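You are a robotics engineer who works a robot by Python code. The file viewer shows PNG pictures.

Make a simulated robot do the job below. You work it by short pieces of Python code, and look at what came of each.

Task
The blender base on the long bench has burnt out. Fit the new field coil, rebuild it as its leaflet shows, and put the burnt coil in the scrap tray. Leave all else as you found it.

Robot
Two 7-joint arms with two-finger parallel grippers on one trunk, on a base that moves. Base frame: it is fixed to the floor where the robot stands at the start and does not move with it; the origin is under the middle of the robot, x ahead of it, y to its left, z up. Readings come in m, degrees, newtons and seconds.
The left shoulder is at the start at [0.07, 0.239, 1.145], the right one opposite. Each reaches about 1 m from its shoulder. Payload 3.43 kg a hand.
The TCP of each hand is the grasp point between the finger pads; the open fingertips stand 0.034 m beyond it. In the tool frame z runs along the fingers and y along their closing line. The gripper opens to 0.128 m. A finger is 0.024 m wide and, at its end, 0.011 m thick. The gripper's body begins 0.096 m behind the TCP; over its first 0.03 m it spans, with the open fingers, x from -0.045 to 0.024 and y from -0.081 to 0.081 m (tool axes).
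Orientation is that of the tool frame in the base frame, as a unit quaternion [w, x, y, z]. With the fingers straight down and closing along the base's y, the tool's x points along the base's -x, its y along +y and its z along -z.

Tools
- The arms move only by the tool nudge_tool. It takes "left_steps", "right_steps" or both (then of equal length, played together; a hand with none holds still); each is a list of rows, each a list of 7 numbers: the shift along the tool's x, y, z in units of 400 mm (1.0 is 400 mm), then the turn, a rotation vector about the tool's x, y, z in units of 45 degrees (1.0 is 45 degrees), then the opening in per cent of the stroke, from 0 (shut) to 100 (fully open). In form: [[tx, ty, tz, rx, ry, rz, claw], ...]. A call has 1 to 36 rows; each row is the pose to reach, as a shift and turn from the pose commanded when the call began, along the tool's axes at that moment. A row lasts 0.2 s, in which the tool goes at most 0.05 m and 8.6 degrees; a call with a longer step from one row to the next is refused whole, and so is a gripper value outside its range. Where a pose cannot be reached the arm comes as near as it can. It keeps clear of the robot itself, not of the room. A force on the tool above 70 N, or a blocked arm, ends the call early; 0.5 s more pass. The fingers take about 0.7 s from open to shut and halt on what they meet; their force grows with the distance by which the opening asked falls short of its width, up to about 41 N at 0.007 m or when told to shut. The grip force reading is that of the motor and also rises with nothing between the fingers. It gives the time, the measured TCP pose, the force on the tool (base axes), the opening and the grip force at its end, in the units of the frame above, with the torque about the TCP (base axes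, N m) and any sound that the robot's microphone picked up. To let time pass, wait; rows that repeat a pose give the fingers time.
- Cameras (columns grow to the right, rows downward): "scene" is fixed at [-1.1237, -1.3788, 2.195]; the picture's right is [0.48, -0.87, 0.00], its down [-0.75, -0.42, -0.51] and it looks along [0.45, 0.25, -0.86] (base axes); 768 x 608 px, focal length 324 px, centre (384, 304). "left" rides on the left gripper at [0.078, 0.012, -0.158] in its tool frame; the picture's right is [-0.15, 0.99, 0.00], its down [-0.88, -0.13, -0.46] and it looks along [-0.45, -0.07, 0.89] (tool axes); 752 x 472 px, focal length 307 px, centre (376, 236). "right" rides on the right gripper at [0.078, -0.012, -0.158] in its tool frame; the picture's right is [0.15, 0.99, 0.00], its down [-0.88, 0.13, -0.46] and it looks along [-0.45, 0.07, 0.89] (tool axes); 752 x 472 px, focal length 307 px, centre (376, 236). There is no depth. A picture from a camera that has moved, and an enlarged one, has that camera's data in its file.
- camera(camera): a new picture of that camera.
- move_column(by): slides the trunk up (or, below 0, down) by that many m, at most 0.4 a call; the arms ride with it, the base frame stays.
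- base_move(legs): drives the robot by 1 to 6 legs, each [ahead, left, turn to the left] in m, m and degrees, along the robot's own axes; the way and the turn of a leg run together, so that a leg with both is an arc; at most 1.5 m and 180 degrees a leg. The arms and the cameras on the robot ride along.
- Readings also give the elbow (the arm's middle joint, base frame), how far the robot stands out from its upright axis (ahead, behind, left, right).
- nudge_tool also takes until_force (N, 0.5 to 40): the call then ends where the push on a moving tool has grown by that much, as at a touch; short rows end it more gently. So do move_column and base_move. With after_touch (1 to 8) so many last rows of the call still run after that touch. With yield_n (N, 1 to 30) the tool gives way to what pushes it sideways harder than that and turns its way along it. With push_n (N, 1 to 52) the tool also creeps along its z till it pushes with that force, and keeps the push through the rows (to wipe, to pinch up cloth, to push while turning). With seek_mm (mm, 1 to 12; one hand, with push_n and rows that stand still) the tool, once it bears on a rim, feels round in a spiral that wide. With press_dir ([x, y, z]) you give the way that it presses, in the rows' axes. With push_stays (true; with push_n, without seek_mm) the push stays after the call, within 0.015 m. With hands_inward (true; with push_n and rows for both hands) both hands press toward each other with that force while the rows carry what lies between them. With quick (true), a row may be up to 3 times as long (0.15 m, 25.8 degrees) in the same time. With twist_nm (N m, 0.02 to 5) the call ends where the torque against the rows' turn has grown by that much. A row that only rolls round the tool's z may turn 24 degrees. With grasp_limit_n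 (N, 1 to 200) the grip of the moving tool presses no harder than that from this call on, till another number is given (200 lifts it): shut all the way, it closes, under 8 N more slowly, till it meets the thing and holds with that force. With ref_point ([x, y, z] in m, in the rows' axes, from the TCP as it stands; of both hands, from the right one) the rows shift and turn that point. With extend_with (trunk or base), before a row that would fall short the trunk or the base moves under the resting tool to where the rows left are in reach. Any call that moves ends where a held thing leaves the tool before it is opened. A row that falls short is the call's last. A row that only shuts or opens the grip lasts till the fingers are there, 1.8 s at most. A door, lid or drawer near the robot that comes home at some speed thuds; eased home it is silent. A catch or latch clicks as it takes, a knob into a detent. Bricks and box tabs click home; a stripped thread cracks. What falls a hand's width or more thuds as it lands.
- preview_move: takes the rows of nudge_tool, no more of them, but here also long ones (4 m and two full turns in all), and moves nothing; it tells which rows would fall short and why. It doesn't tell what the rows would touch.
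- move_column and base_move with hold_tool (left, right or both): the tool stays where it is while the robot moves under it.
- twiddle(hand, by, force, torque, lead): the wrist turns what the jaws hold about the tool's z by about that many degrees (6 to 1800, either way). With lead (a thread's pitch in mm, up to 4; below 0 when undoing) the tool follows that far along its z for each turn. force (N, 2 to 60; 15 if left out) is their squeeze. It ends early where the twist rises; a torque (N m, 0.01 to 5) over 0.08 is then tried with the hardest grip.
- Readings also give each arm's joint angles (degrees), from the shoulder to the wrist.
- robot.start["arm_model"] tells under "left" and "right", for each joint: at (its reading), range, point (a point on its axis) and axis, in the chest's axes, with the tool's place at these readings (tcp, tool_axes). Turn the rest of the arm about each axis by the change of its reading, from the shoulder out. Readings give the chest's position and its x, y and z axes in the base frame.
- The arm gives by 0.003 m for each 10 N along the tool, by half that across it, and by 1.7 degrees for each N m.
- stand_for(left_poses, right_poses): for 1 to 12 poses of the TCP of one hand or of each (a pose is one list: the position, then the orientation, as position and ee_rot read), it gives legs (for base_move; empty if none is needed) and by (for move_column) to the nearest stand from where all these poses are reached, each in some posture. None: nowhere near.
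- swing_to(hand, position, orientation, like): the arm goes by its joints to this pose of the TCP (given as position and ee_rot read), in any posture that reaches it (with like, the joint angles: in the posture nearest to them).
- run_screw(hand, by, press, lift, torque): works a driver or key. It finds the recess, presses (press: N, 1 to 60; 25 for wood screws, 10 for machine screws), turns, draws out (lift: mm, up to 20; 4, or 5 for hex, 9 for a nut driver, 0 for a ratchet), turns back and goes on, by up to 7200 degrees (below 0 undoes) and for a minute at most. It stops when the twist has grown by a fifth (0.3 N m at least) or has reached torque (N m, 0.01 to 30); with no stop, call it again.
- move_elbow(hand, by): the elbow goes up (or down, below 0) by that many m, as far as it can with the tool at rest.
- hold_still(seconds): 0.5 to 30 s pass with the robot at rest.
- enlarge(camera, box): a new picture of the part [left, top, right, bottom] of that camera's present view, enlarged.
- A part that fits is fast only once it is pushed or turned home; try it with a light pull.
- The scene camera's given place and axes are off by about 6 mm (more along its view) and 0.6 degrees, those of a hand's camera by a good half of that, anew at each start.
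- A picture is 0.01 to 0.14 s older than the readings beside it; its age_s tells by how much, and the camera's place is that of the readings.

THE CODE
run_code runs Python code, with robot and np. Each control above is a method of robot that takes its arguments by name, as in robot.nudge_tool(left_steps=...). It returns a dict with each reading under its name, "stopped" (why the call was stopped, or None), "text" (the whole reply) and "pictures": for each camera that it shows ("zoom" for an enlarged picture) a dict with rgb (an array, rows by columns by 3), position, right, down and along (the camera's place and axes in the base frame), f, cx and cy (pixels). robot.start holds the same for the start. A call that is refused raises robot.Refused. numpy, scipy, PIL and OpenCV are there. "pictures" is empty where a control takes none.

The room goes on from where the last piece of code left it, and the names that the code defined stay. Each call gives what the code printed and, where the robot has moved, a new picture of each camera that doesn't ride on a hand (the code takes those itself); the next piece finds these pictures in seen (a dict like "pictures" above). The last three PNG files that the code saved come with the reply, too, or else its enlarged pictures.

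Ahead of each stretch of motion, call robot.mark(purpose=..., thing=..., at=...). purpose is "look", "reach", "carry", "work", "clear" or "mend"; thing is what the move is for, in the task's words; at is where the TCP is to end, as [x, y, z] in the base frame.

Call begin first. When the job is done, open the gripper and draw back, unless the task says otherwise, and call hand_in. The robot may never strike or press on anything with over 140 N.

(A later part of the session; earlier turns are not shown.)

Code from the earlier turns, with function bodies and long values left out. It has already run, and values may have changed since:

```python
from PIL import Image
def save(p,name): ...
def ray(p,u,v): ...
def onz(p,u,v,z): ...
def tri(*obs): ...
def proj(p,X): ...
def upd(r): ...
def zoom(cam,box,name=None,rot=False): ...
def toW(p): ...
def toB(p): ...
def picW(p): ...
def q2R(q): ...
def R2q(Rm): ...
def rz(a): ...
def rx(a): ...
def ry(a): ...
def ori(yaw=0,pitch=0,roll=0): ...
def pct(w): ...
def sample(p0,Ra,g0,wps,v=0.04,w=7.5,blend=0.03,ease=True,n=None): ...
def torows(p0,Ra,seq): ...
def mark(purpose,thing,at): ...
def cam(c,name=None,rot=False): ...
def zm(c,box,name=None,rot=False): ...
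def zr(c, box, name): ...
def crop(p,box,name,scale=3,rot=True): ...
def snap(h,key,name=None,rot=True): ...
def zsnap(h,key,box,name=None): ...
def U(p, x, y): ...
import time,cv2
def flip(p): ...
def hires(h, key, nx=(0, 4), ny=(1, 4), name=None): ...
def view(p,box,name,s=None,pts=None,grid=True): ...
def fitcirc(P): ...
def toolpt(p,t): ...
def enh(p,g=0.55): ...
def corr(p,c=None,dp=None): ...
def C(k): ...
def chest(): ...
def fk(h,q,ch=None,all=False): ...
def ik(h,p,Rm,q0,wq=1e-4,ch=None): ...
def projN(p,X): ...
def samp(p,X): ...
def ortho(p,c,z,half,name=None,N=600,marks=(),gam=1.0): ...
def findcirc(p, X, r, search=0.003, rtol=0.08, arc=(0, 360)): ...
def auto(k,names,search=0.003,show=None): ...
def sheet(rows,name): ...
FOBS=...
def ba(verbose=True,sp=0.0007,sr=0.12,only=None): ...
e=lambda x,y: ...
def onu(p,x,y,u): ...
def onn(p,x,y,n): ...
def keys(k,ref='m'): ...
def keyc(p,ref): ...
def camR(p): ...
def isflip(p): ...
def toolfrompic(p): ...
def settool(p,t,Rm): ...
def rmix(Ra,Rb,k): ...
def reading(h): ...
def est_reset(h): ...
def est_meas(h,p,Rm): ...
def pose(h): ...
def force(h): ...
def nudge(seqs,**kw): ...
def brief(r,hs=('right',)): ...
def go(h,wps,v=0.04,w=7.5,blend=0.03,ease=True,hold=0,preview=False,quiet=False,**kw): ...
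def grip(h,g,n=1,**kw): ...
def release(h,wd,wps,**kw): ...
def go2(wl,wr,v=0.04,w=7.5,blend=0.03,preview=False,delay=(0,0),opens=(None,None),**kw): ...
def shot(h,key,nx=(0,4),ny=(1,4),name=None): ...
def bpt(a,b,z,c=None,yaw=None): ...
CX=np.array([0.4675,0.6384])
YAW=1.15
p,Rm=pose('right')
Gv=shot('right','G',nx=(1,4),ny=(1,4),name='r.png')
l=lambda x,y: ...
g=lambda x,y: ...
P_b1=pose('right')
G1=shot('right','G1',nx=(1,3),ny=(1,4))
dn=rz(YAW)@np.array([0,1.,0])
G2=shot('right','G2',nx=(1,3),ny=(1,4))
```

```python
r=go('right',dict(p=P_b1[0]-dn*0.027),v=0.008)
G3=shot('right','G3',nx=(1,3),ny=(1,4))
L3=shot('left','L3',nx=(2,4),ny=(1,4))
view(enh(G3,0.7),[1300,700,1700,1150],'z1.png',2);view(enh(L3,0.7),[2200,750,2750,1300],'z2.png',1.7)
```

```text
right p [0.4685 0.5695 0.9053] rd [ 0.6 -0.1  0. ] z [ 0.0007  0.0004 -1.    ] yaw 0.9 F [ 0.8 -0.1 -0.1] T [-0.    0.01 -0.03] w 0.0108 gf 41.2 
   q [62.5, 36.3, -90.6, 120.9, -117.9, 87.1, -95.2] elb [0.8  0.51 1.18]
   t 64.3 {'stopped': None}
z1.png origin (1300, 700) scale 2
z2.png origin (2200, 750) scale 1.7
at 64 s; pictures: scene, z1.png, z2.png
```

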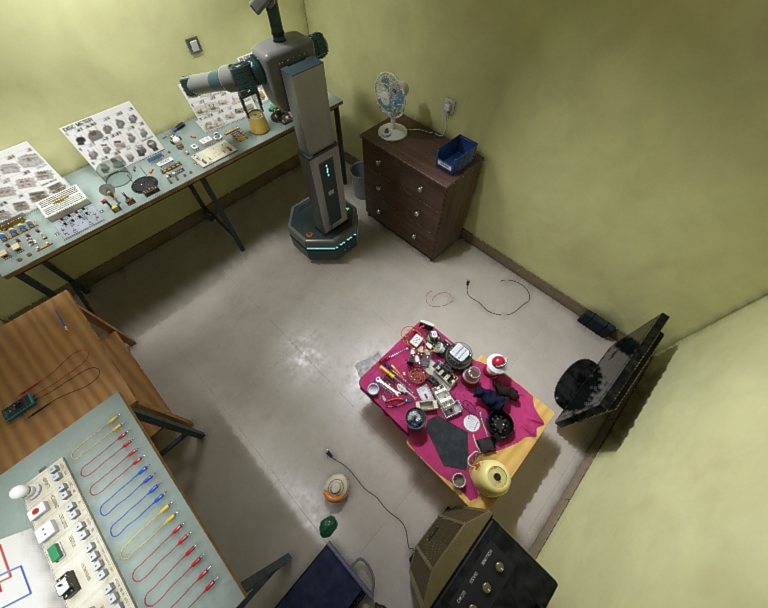

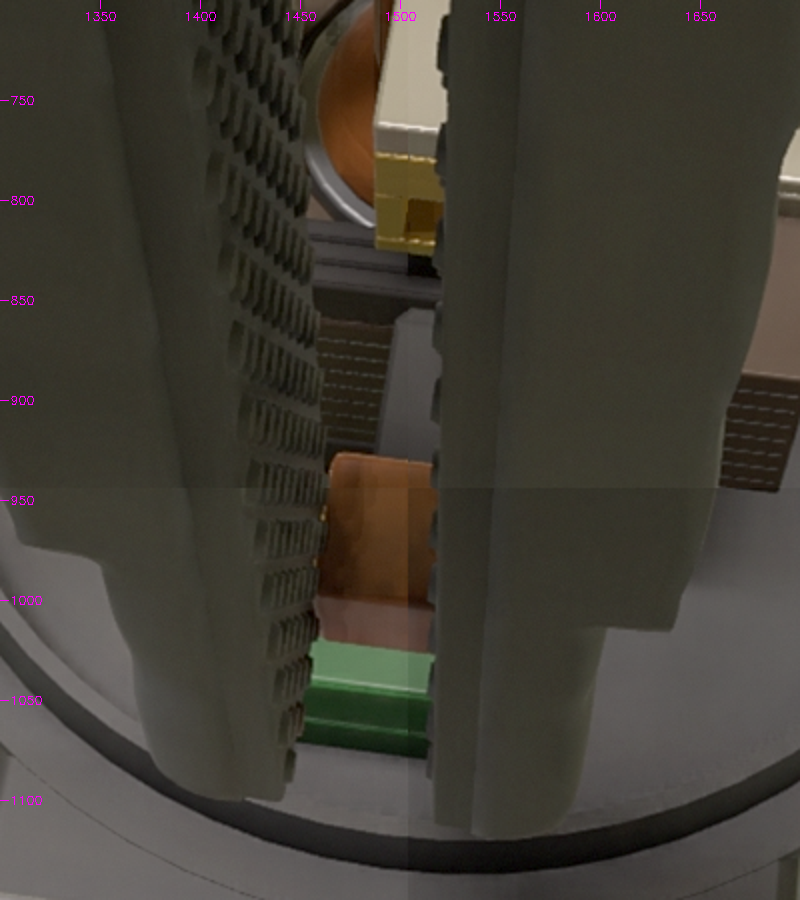

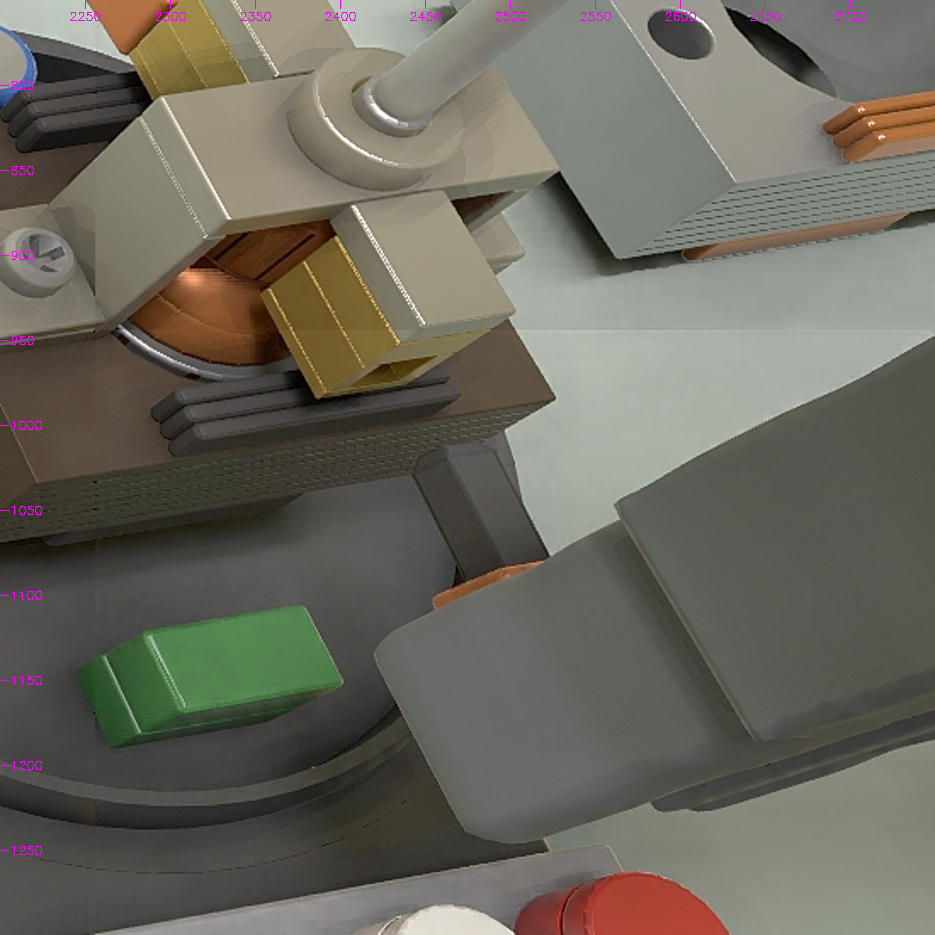

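```python
def intool(p,X): return p['tool'][1].T@(np.array(X)-p['tool'][0])
g3=C('G3')
print('carbon tip',intool(G3,onz(g3,1512,854,0.8785)),'cap inner',intool(G3,onz(g3,1490,928,0.882)),'cap outer',intool(G3,onz(g3,1480,1000,0.882)))
HB1=np.array([0.6975,0.6707]);HB2=np.array([0.7300,0.6713])
mark('carry','front brush',[*HB1,0.8423])
p,Rm=pose('right')
wp=[dict(p=[0.53,0.575,0.94],R=ori(-35),b=0.05),dict(p=[0.66,0.65,0.92],R=ori(-130),b=0.05),dict(p=[*HB1,0.862],R=ori(-179))]
go('right',wp,w=8.2,preview=True)
r=go('right',wp,w=8.2)
Hh=shot('right','H',name='r.png')
view(enh(Hh,0.8),[1150,750,1850,1350],'z1.png',1.4)
```

```text
carbon tip [-0.0321  0.0009  0.0268] cap inner [-0.0154  0.0021  0.0233] cap outer [-0.0022  0.0017  0.0233]
24 every row is in reach
right p [0.6977 0.6713 0.8614] rd [ 0.  0. -0.] z [-0.0012 -0.0016 -1.    ] yaw -178.9 F [-0.5  0.5  0.1] T [0.   0.02 0.  ] w 0.0105 gf 41.3 
   q [45.2, 52.6, -63.8, 98.5, -117.2, 82.8, 40.5] elb [0.9  0.4  1.16]
   t 69.8 {'stopped': None}
z1.png origin (1150, 750) scale 1.4
at 70 s; pictures: scene, r.png, z1.png
```

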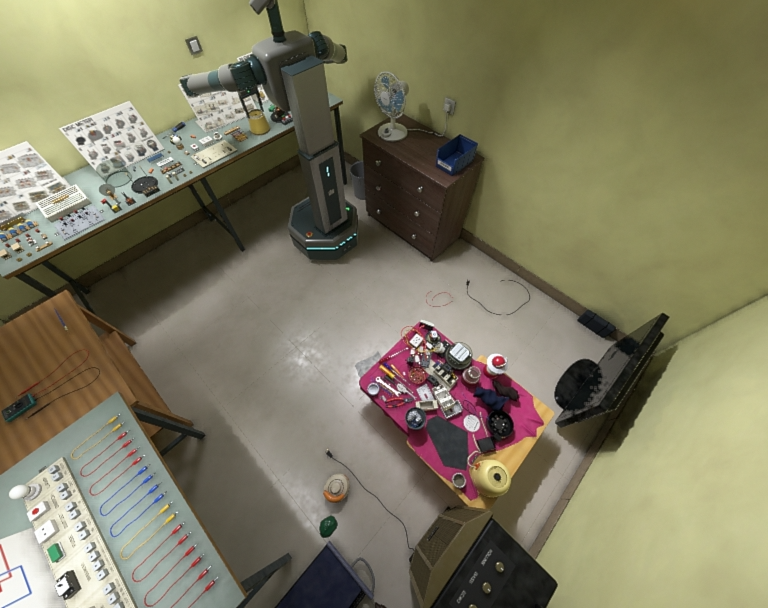

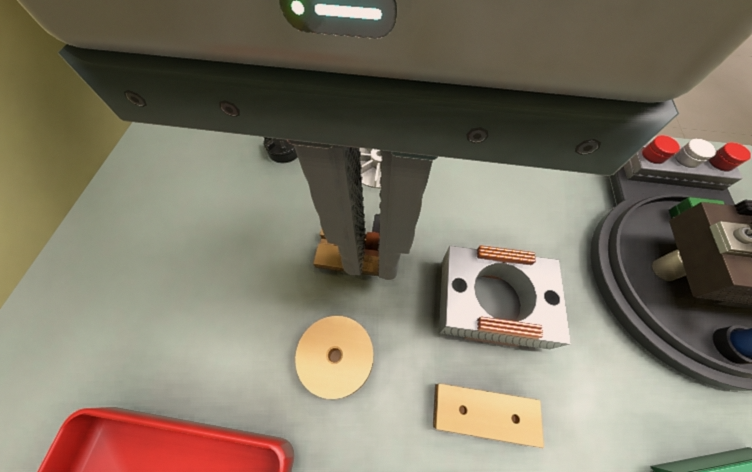

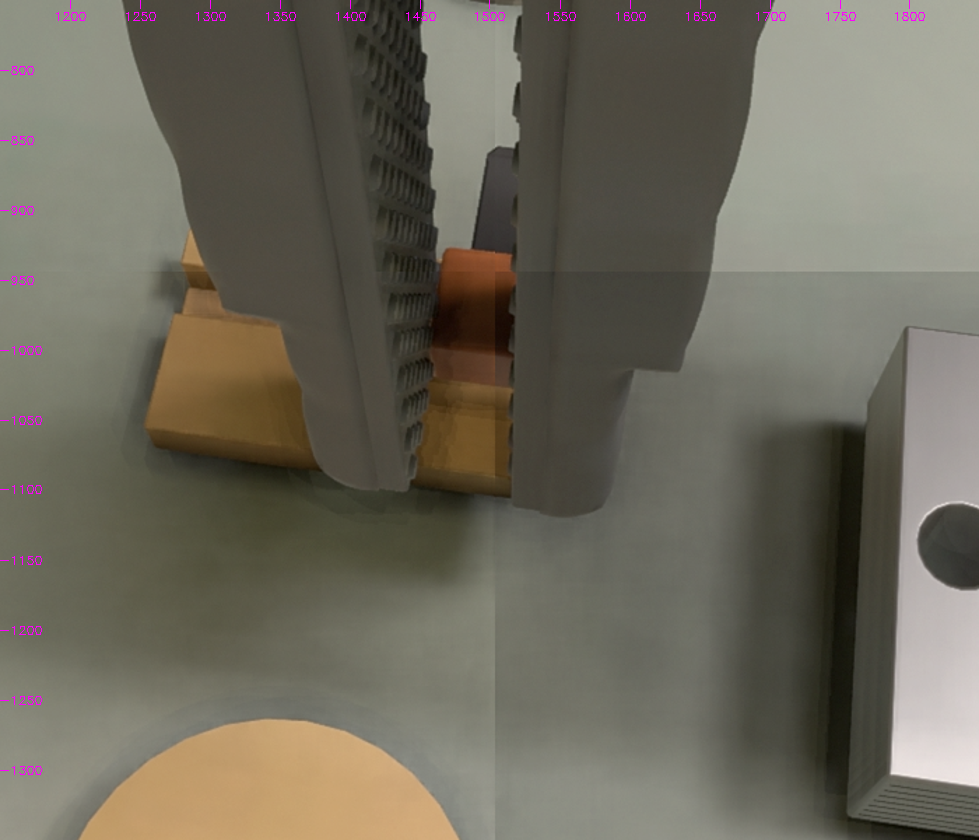

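```python
rows=[auto('H',['s1','s2','c1','c2','d','m1','m2','m3'],0.004),auto('G',['s1','s2','c1','c2','d','m1','m2','m3'])]
sheet(rows,'z1.png')
FOBS+=[('G',1,1,1150+345/1.4,600+691/1.4,0.026),('G',1,-1,1150+577/1.4,600+725/1.4,0.026)]
ba(sp=0.0005,sr=0.09)
print(onz(C('H'),1150+147/1.4,750+428/1.4,0.807),onz(C('H'),1150+174/1.4,750+315/1.4,0.807))
print(onz(corr(Hh),1150+147/1.4,750+428/1.4,0.807),onz(corr(Hh),1150+174/1.4,750+315/1.4,0.807))
```

```text
H s1 [-0.6   0.23] r 2.39 sc 1.15
H s2 [-0.48  0.32] r 2.39 sc 1.11
H c1 [-0.55  0.46] r 5.01 sc 1.42
H c2 [-0.45  0.45] r 5.01 sc 1.28
H d [-0.63  0.36] r 23.86 sc 1.29
H m1 [-2.52 -1.12] r 9.05 sc 0.82
H m2 [-1.84 -0.8 ] r 9.11 sc 0.92
H m3 [-1.4  -0.56] r 8.87 sc 0.83
G s1 [-0.52  0.23] r 2.27 sc 1.16
G s2 [-0.55  0.2 ] r 2.26 sc 1.14
G c1 [-0.57  0.25] r 4.73 sc 1.08
G c2 [-0.52  0.25] r 4.75 sc 1.03
G d [-0.63  0.14] r 23.96 sc 1.11
G m1 [-0.28  0.57] r 8.23 sc 0.96
G m2 [-0.25  0.55] r 8.95 sc 0.94
G m3 [-0.28  0.52] r 8.92 sc 0.86
left cal mm [ 4.6  -1.28 -3.48] deg [-0.06 -0.12 -0.12] sd [0.52 0.42 0.74] [0.1  0.12 0.07]
right cal mm [-0.12 -2.15  2.03] deg [-0.    0.08 -0.03] sd [0.43 0.28 0.75] [0.07 0.08 0.07]
finger [-0.46  0.67  0.05] rms 0.44 max 2.3
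  A [-0.73 -0.11 -0.27] [-0.    0.07  0.03]
  B [0.02 0.18 0.45] [ 0.03 -0.01  0.  ]
  C0 [-0.23 -0.17  0.12] [-0.02  0.01 -0.03]
  C1 [-0.58 -0.4  -0.  ] [-0.03  0.04 -0.03]
  E [ 0.87 -0.38 -0.19] [-0.04 -0.09 -0.01]
  E3 [ 0.04  0.18 -0.32] [-0.01  0.01 -0.03]
  G [ 0.11 -0.43  0.32] [-0.   -0.03 -0.01]
  H [ 0.13 -0.02 -0.02] [ 0.02 -0.05  0.02]
  LA [-0.12 -0.04  0.07] [0.01 0.01 0.03]
  LB [-0.03  0.36 -0.22] [0.03 0.01 0.01]
  LD [0.3  0.24 0.16] [ 0.   -0.03  0.04]
  a [ 0.23  0.62 -0.07] [ 0.07 -0.03  0.05]
  s1 [0.6016 0.7485 0.8111]
  s2 [0.6316 0.7491 0.8111]
  c1 [0.5841 0.6786 0.8292]
  c2 [0.6411 0.6799 0.8292]
  d [0.7119 0.7325 0.8144]
  cp [0.4684 0.6378 0.9364]
  k1 [0.4451 0.5458 0.8407]
  k2 [0.4701 0.5462 0.8409]
  k3 [0.4951 0.5467 0.8407]
  g1 [0.6828 0.6714 0.8068]
  g2 [0.7436 0.6443 0.8085]
  cc1 [0.5762 0.7051 0.8288]
  cc2 [0.6478 0.7069 0.8289]
  m1 [0.4437 0.5457 0.8412]
  m2 [0.4688 0.5462 0.8412]
  m3 [0.4938 0.5467 0.8412]
[0.7421 0.6733 0.807 ] [0.7428 0.6568 0.807 ]
[0.742  0.6733 0.807 ] [0.7426 0.6568 0.807 ]
at 70 s; pictures: z1.png
```

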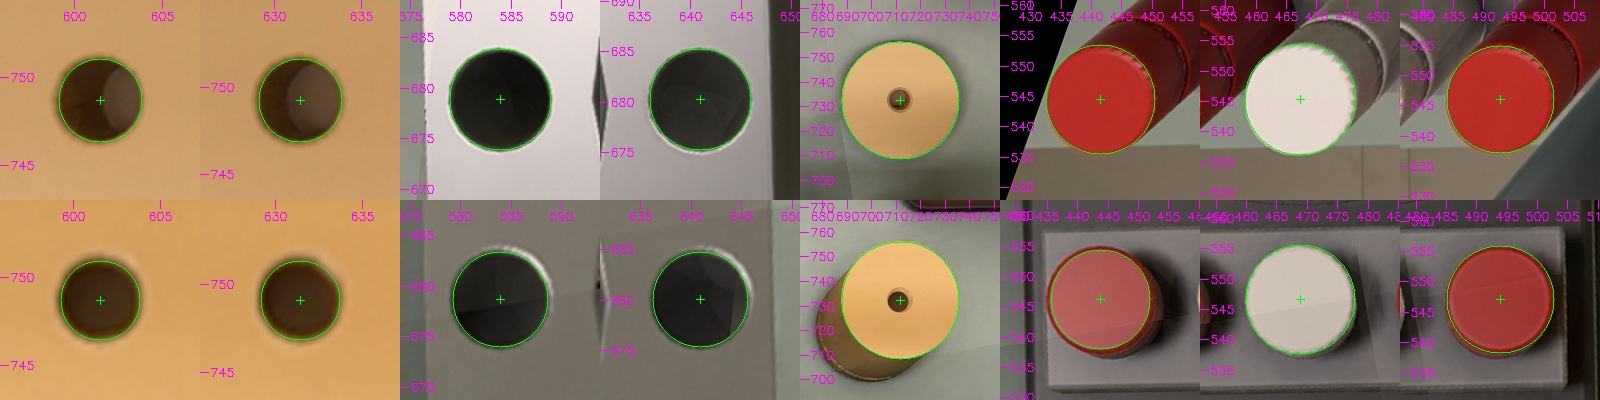

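```python
HB1=np.array([0.6975,0.672]);HB2=np.array([0.7300,0.6726])
r=go('right',[dict(p=[*HB1,0.850],R=ori(-179),v=0.005,b=0),dict(p=[*HB1,0.836],v=0.0025)],until_force=2)
P_b1_rest=pose('right')
H1=shot('right','H1',nx=(1,3),ny=(1,3))
view(enh(H1,0.7),[1150,750,1750,1200],'z1.png',1.6)
```

```text
right p [0.6973 0.6721 0.8439] rd [-0.3  0.1  0. ] z [-0.0004 -0.0005 -1.    ] yaw -179.0 F [-1.1 -1.   2.5] T [-0.01 -0.03 -0.02] w 0.0105 gf 41.0 
   q [44.1, 51.5, -64.3, 96.4, -118.3, 81.2, 39.9] elb [0.89 0.4  1.15]
   t 72.0 {'stopped': "stopped in row 9 (right hand): the force on the tool changed by as much as was asked; the commanded pose now lies on the row's line, as far along as the tool got"}
z1.png origin (1150, 750) scale 1.6
at 72 s; pictures: scene, z1.png
```

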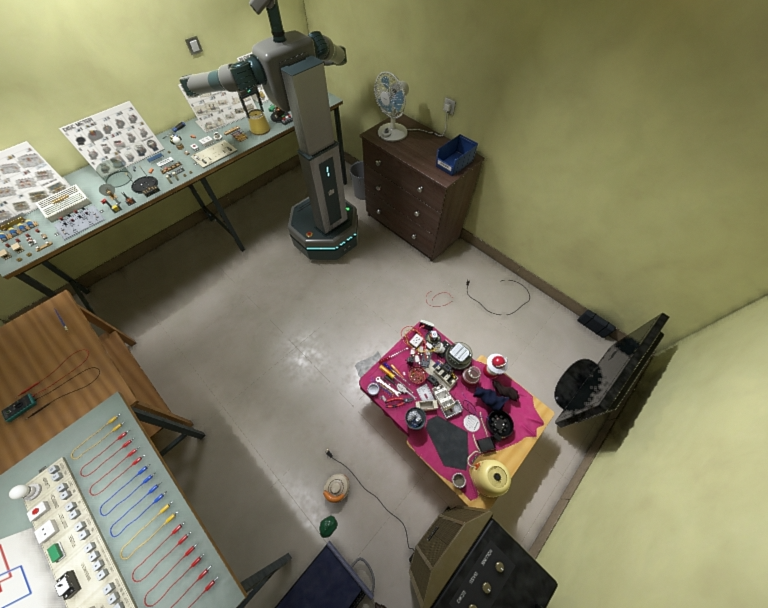

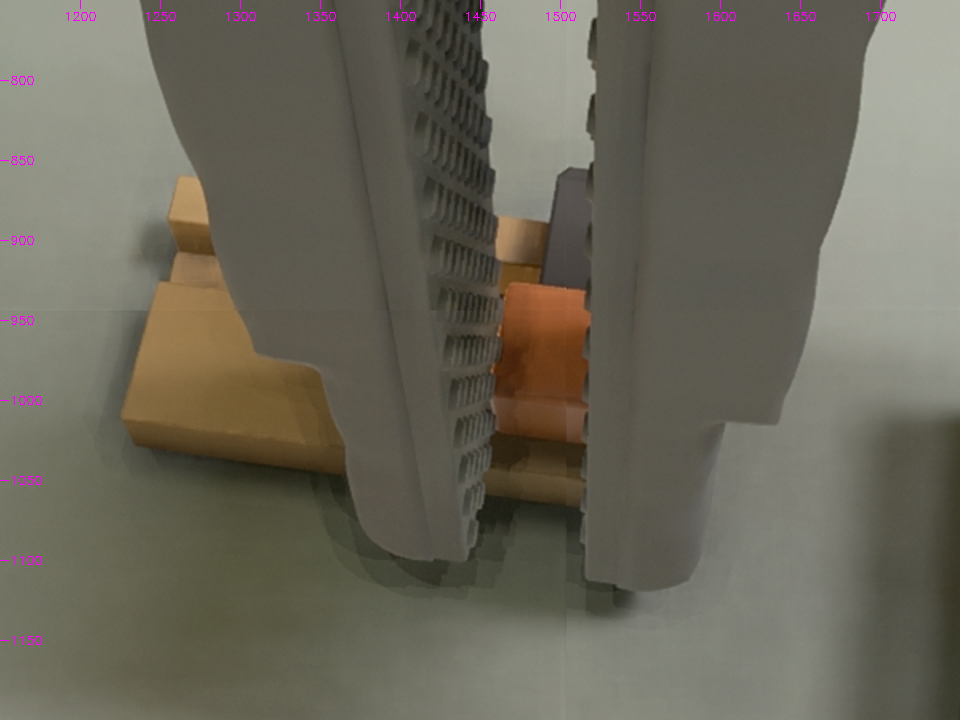

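```python
CX=np.array([0.4670,0.6385])
p,Rm=pose('right')
mark('clear','front brush',p+[0,0,0.04])
r=release('right',0.021,[dict(p=p+[0,0,0.03],v=0.015)])
H2=shot('right','H2',nx=(1,3),ny=(1,3))
mark('reach','rear brush',bpt(0,0.0419,0.9055))
r=go('right',[dict(p=[0.68,0.675,0.925],b=0.04),dict(p=[0.54,0.682,0.955],b=0.05),dict(p=bpt(0,0.0419,0.94),R=ori(YAW-180),g=pct(0.026),v=0.035)])
I=shot('right','I',name='r.png')
view(enh(H2,0.7),[1150,750,1750,1200],'z1.png',1.6)
view(enh(I,0.8),[1150,600,1850,1300],'z2.png',1.4)
```

```text
right p [0.6974 0.6719 0.8732] rd [-0.5  0.4 -0.1] z [-0.0004 -0.0009 -1.    ] yaw -179.0 F [0.8 0.2 0. ] T [-0.02 -0.03  0.03] w 0.0205 gf 0.1 
   q [45.8, 52.9, -63.3, 99.5, -116.5, 84.1, 41.1] elb [0.9  0.4  1.16]
   t 73.7 {'stopped': None}
right p [0.4657 0.681  0.9396] rd [-0.3  0.4 -0.3] z [ 0.0001 -0.0009 -1.    ] yaw -178.9 F [0.3 0.2 0.2] T [-0.02  0.    0.  ] w 0.0265 gf 0.1 
   q [54.7, 29.4, -66.4, 103.9, -118.9, 100.7, 64.6] elb [0.76 0.51 1.13]
   t 76.0 {'stopped': None}
z1.png origin (1150, 750) scale 1.6
z2.png origin (1150, 600) scale 1.4
at 76 s; pictures: scene, r.png, z1.png, z2.png
```

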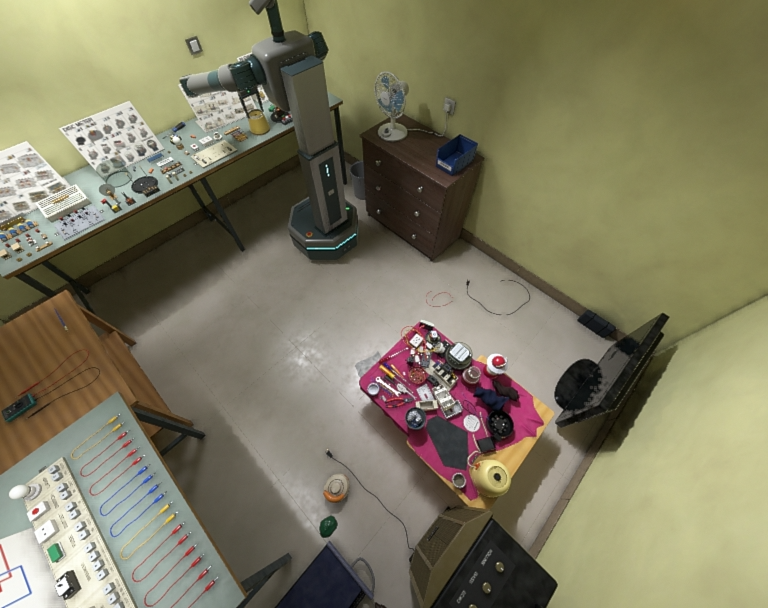

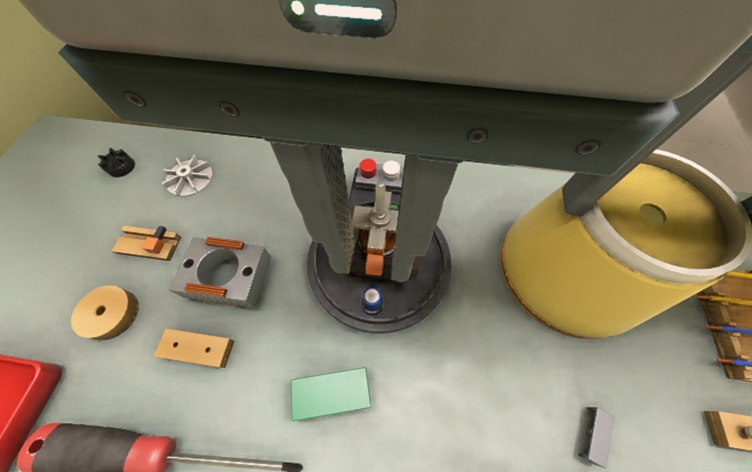

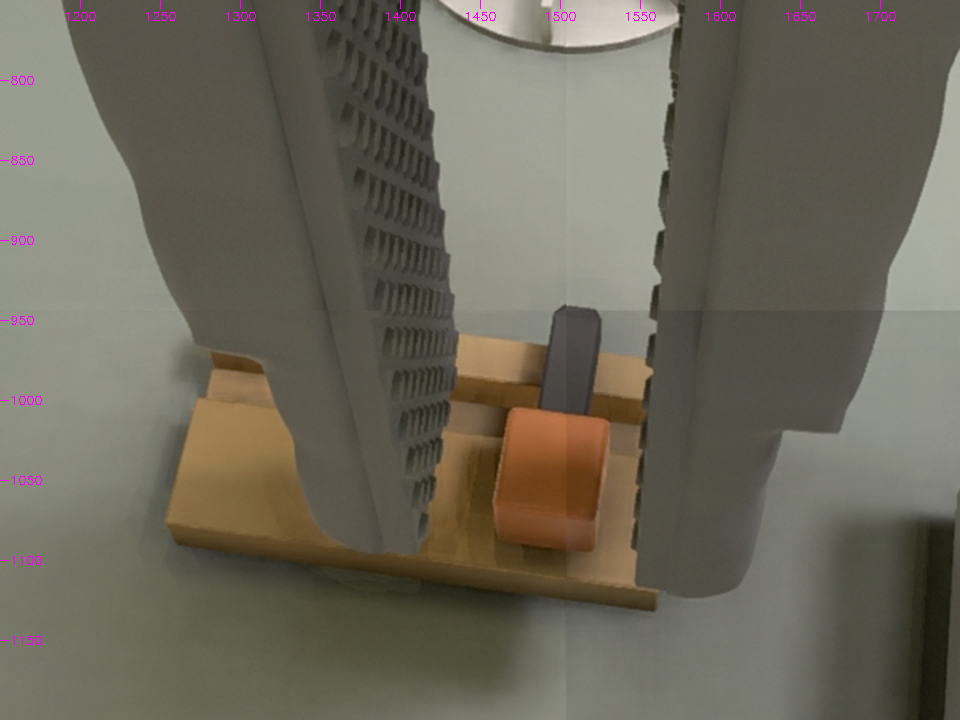

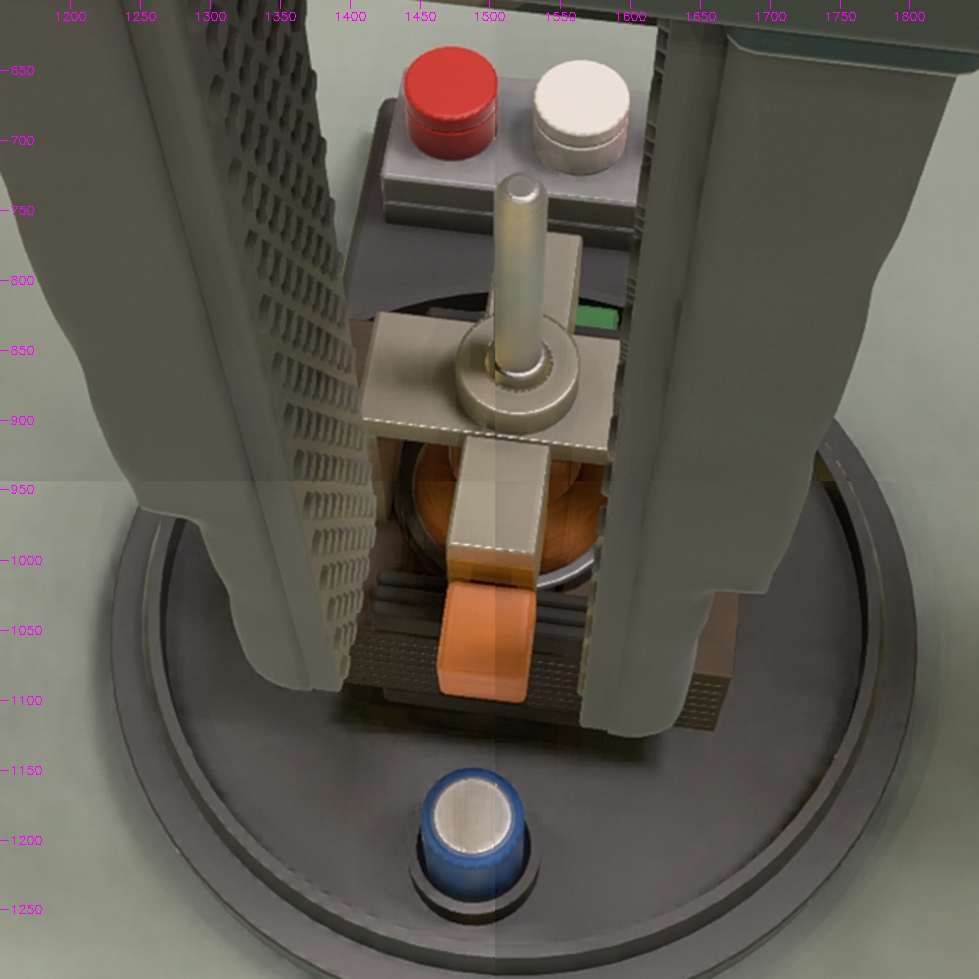

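```python
i_=lambda x,y:(corr(I),1150+x/1.4,600+y/1.4)
cs=np.array([onz(*i_(*q),0.8815) for q in[(447,583),(535,592),(527,673),(438,665)]]); print(cs,cs.mean(0))
print('arm',onz(*i_(449,543),0.8905),onz(*i_(540,552),0.8905),'shaft',tri(i_(522,187),(C('G'),1150+523/1.4,600+222/1.4)),'collar',tri(i_(518,364),(C('G'),1150+518/1.4,600+389/1.4)))
Image.fromarray(ortho(corr(I),[0.466,0.667],0.8815,0.018,N=600,gam=0.7)).save('z1.png')
```

```text
[[0.4722 0.6668 0.8815]
 [0.4603 0.6662 0.8815]
 [0.4595 0.6779 0.8815]
 [0.4713 0.6787 0.8815]] [0.4658 0.6724 0.8815]
arm [0.4721 0.665  0.8905] [0.4601 0.6644 0.8905] shaft (array([0.467 , 0.6387, 0.9337]), [0.00016367139206700535, 0.00016367139206704989]) collar (array([0.467 , 0.6387, 0.8942]), [0.00019812760339942852, 0.00019812760339935574])
at 76 s; pictures: z1.png
```

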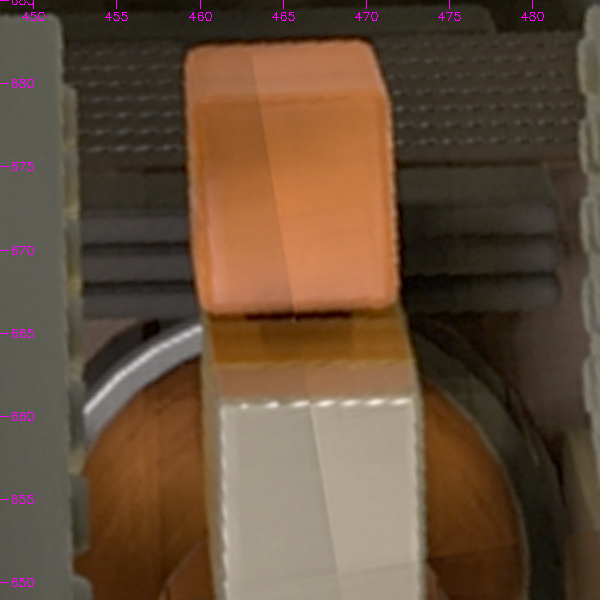

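```python
r=go('right',dict(p=[0.4657,0.6808,0.9055],R=ori(YAW-180),g=pct(0.024)),v=0.02)
r=grip('right',0)
P_b2=pose('right')
I1=shot('right','I1',nx=(1,3),ny=(1,4))
mark('work','rear brush',P_b2[0]+dn*0.027)
r=go('right',[dict(p=P_b2[0]+dn*0.008,v=0.003,b=0),dict(p=P_b2[0]+dn*0.027,v=0.005)],until_force=9)
I2=shot('right','I2',nx=(1,3),ny=(1,4))
L4=shot('left','L4',nx=(2,4),ny=(1,4))
view(enh(I1,0.7),[1300,750,1700,1150],'z1.png',2);view(enh(I2,0.7),[1300,700,1700,1150],'z2.png',2);view(enh(L4,0.7),[2050,450,2650,1000],'z3.png',1.7)
```

```text
right p [0.4655 0.6806 0.9062] rd [-0.4 -0.4  1.4] z [-0.0001 -0.0016 -1.    ] yaw -178.9 F [ 0.4 -0.1  0.5] T [-0.02  0.   -0.01] w 0.0247 gf 0.0 
   q [52.5, 29.1, -67.8, 101.3, -121.4, 97.5, 62.9] elb [0.76 0.5  1.12]
   t 77.2 {'stopped': None}
right p [0.4654 0.6804 0.9065] rd [-0.3 -0.6  1.1] z [-0.0018 -0.001  -1.    ] yaw -178.8 F [0.2 0.3 0.8] T [ 0.05 -0.01 -0.05] w 0.0111 gf 41.3 
   q [52.3, 29.4, -67.7, 101.7, -121.6, 97.0, 62.5] elb [0.76 0.5  1.12]
   t 77.8 {'stopped': None, 'left_mean force': [-0.4, 0.09, -0.3], 'right_mean force': [-0.03, 0.05, 0.13]}
right p [0.4649 0.7073 0.9067] rd [ 0.  -0.3  0.5] z [-0.0038 -0.0002 -1.    ] yaw -178.7 F [-0.5 -0.3  0.2] T [ 0.01 -0.02 -0.01] w 0.0111 gf 41.1 
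   q [54.0, 27.7, -67.6, 96.3, -121.1, 96.0, 59.1] elb [0.75 0.51 1.12]
   t 79.9 {'stopped': None}
z1.png origin (1300, 750) scale 2
z2.png origin (1300, 700) scale 2
z3.png origin (2050, 450) scale 1.7
at 80 s; pictures: scene, z1.png, z2.png, z3.png
```

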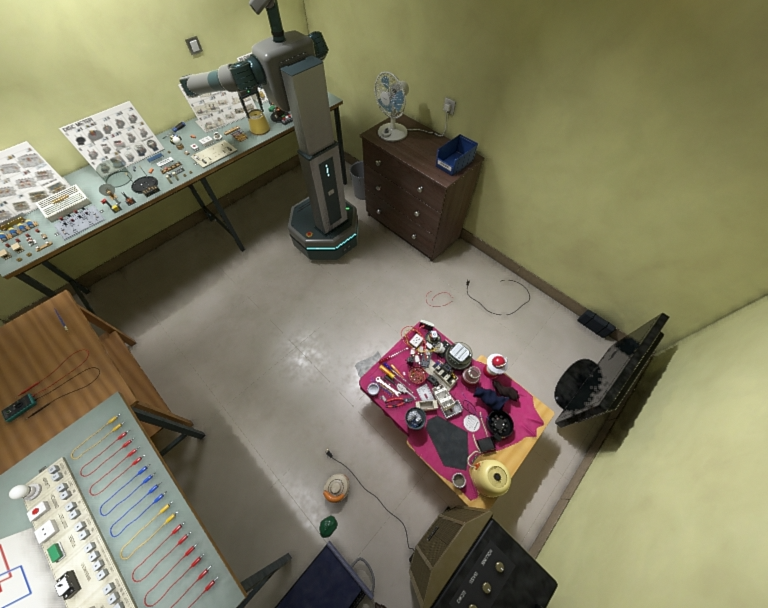

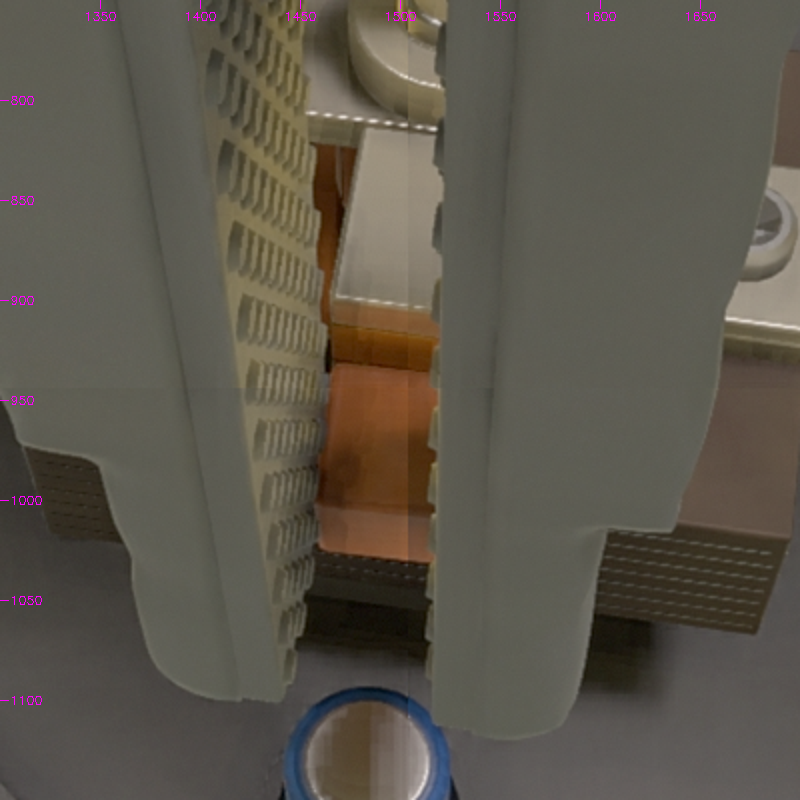

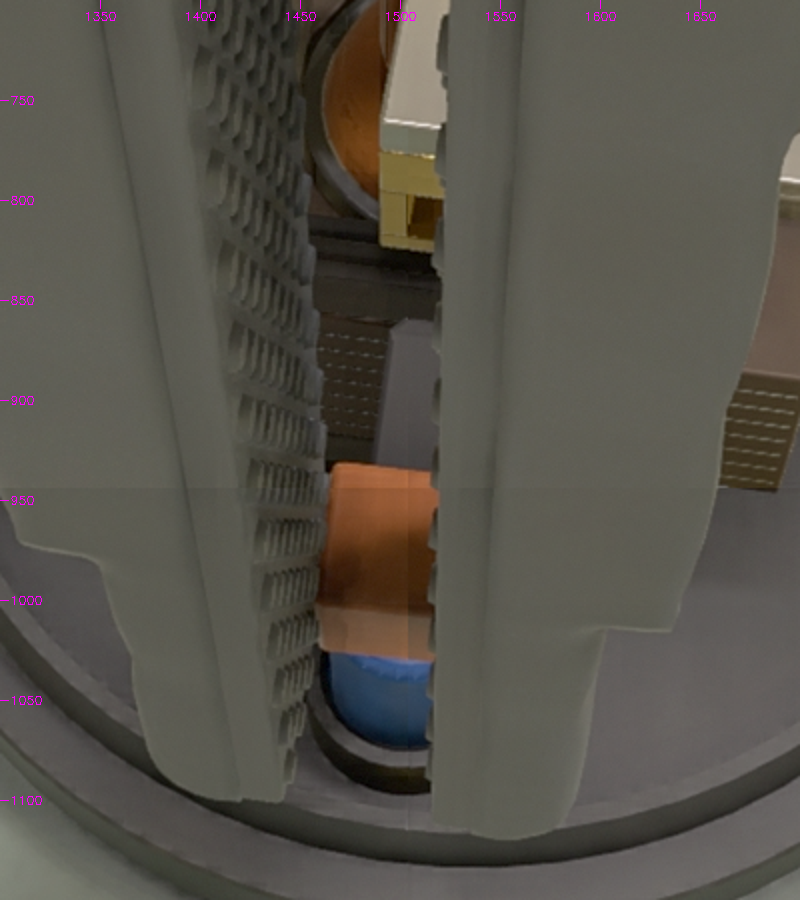

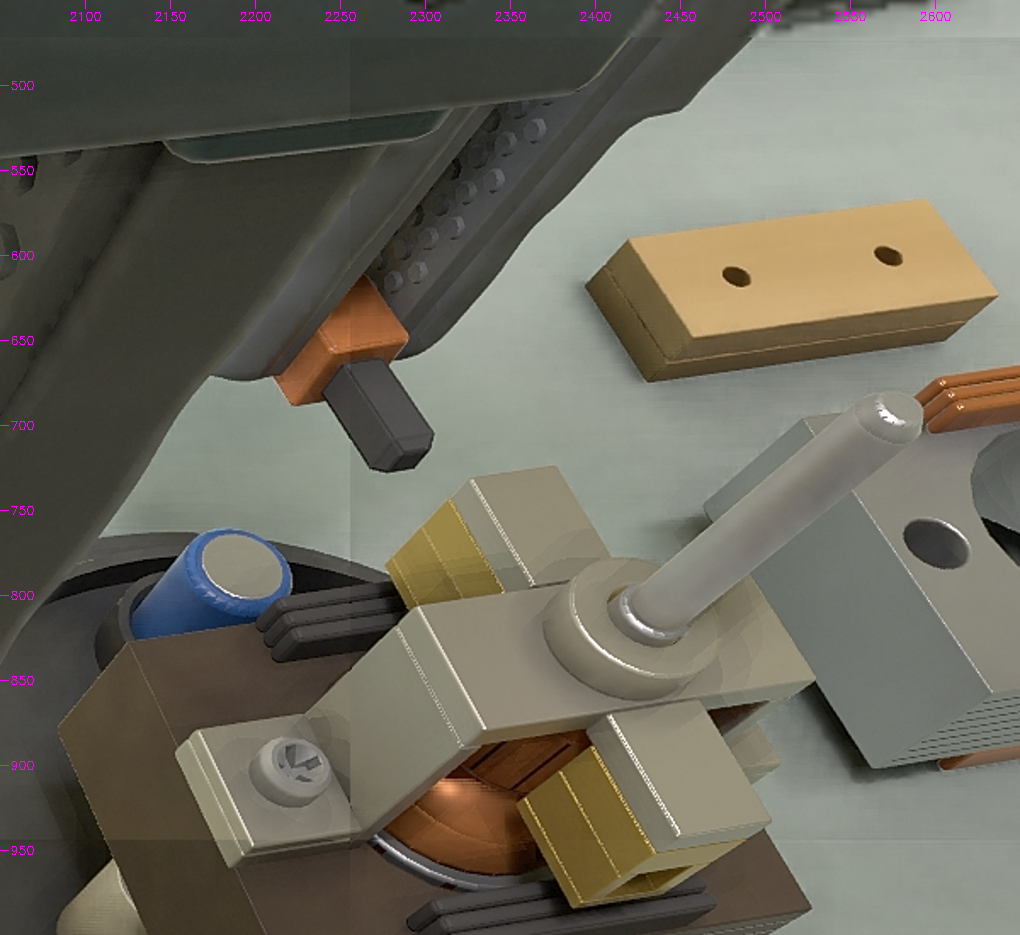

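```python
mark('carry','rear brush',[*HB2,0.8445])
p,Rm=pose('right')
r=go('right',[dict(p=[0.50,0.712,0.925],b=0.03),dict(p=[0.68,0.685,0.915],b=0.05),dict(p=[*HB2,0.885],R=ori(-179),b=0.02),dict(p=[*HB2,0.854],v=0.02)])
r=go('right',dict(p=[*HB2,0.838],R=ori(-179)),v=0.002,until_force=2)
P_b2_rest=pose('right')
J=shot('right','J',nx=(0,4),ny=(1,4),name='r.png')
view(enh(J,0.7),[1150,750,1750,1200],'z1.png',1.6)
```

```text
right p [0.73   0.6719 0.855 ] rd [-0.  -0.4  0.5] z [ 0.0004  0.0005 -1.    ] yaw -179.0 F [ 0.9 -0.7  0.1] T [-0.06 -0.02  0.01] w 0.0111 gf 40.9 
   q [44.1, 54.6, -63.0, 96.1, -116.5, 80.7, 36.6] elb [0.91 0.39 1.17]
   t 83.3 {'stopped': None}
right p [0.7302 0.6726 0.8441] rd [0.3 0.4 0. ] z [ 0.0004  0.0005 -1.    ] yaw -179.0 F [ 0.2 -0.6  0.8] T [-0.03  0.01 -0.02] w 0.0111 gf 41.1 
   q [43.6, 54.0, -63.2, 94.8, -117.0, 79.8, 36.1] elb [0.9  0.39 1.16]
   t 85.5 {'stopped': "stopped in row 9 (right hand): the force on the tool changed by as much as was asked; the commanded pose now lies on the row's line, as far along as the tool got"}
z1.png origin (1150, 750) scale 1.6
at 85 s; pictures: scene, r.png, z1.png
```

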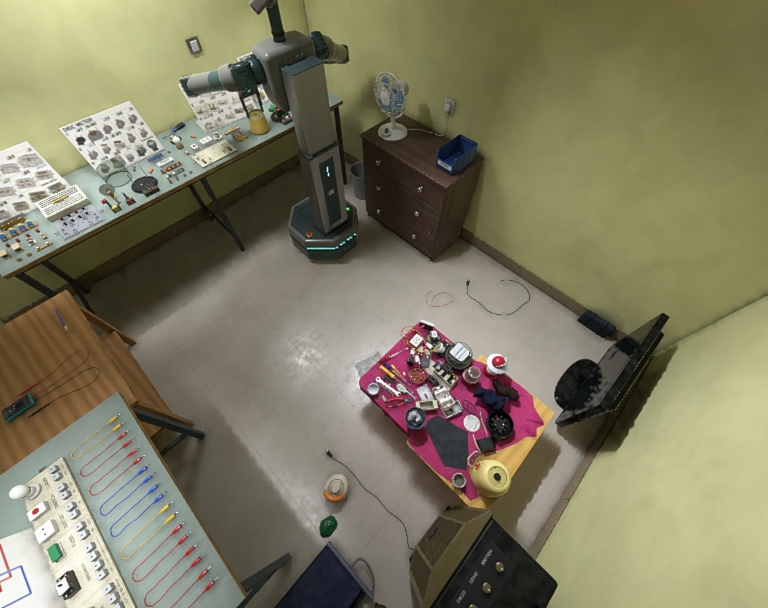

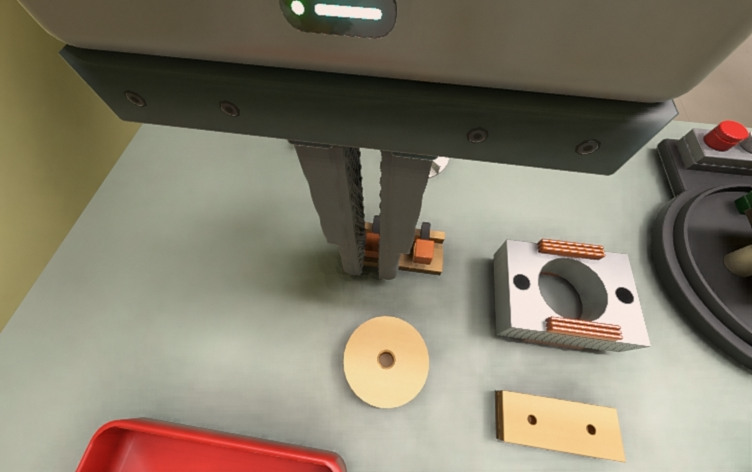

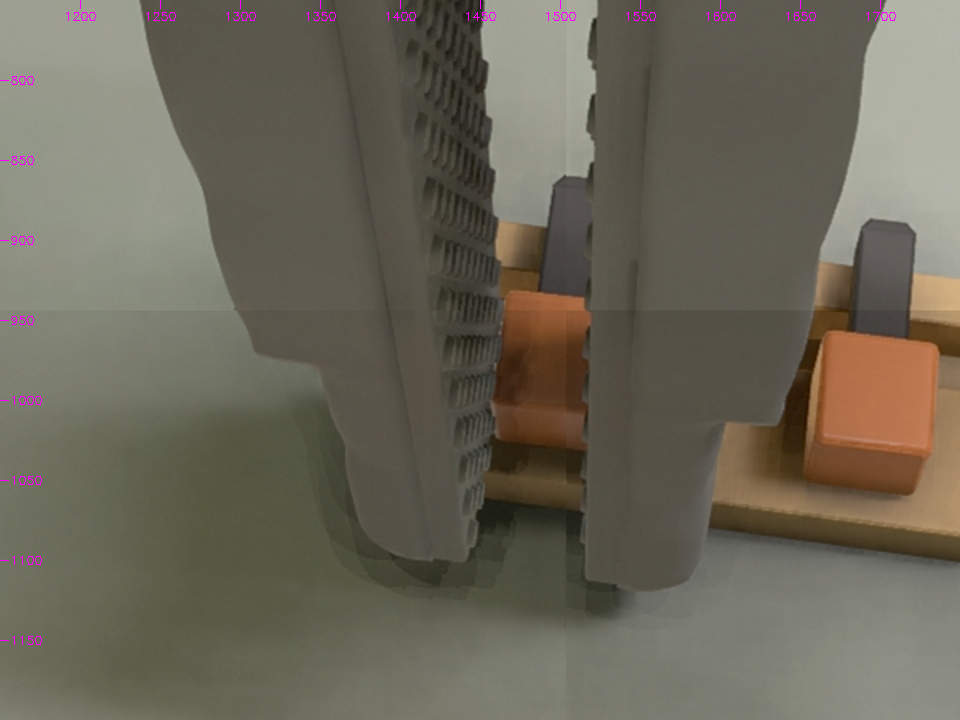

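```python
rows=[auto('I',['s1','s2','c1','c2','d'])+auto('J',['s1','s2','c1','c2','d'])]
ba(sp=0.0005,sr=0.09,only=['I','J'])
def strip(p,c,z,hu,hn,res=0.0002,gam=0.8):
    xs=np.arange(-hu,hu,res); ys=np.arange(-hn,hn,res)
    im=np.ascontiguousarray((255*(np.clip(samp(p,np.stack(np.broadcast_arrays(c[0]+xs[None,:],c[1]-ys[:,None],z),-1)),0,255)/255)**gam).astype(np.uint8))
    for k in range(int((c[0]-hu)*100)+1,int((c[0]+hu)*100)+1):
        x=int((k/100-c[0]+hu)/res); cv2.line(im,(x,0),(x,8),(255,0,255),1); cv2.putText(im,str(k*10),(x-12,20),0,0.4,(255,0,255),1)
    for k in range(int((c[1]-hn)*100)+1,int((c[1]+hn)*100)+1):
        y=int((c[1]+hn-k/100)/res); cv2.line(im,(0,y),(8,y),(255,0,255),1); cv2.putText(im,str(k*10),(10,y+4),0,0.4,(255,0,255),1)
    return im
sheet([[strip(C(k),[0.605,0.825],0.813,0.115,0.028)] for k in('A','B','E3','I')],'z1.png')
```

```text
I s1 [-1.05  0.77] r 2.36 sc 1.19
I s2 [-1.23  0.8 ] r 2.33 sc 1.21
I c1 [-0.89  1.05] r 4.82 sc 1.14
I c2 [-1.25  1.17] r 4.78 sc 1.05
I d [-1.79  1.11] r 23.83 sc 1.15
J s1 [-0.12 -0.25] r 2.39 sc 1.22
J s2 [-0.03 -0.25] r 2.39 sc 1.17
J c1 [-0.15 -0.43] r 4.98 sc 1.38
J c2 [ 0.03 -0.35] r 5.02 sc 1.33
J d [ 0.15 -0.2 ] r 23.97 sc 1.27
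left cal mm [ 4.67 -1.39 -3.45] deg [-0.09 -0.15 -0.11] sd [0.49 0.39 0.71] [0.09 0.11 0.07]
right cal mm [-0.   -2.32  2.07] deg [-0.06  0.05 -0.  ] sd [0.36 0.24 0.69] [0.06 0.07 0.06]
finger [-0.45  0.67  0.05] rms 0.44 max 2.3
  I [ 0.13 -0.4   0.53] [-0.01 -0.07 -0.06]
  J [-0.14  0.27 -0.28] [ 0.   -0.02 -0.  ]
at 85 s; pictures: z1.png
```

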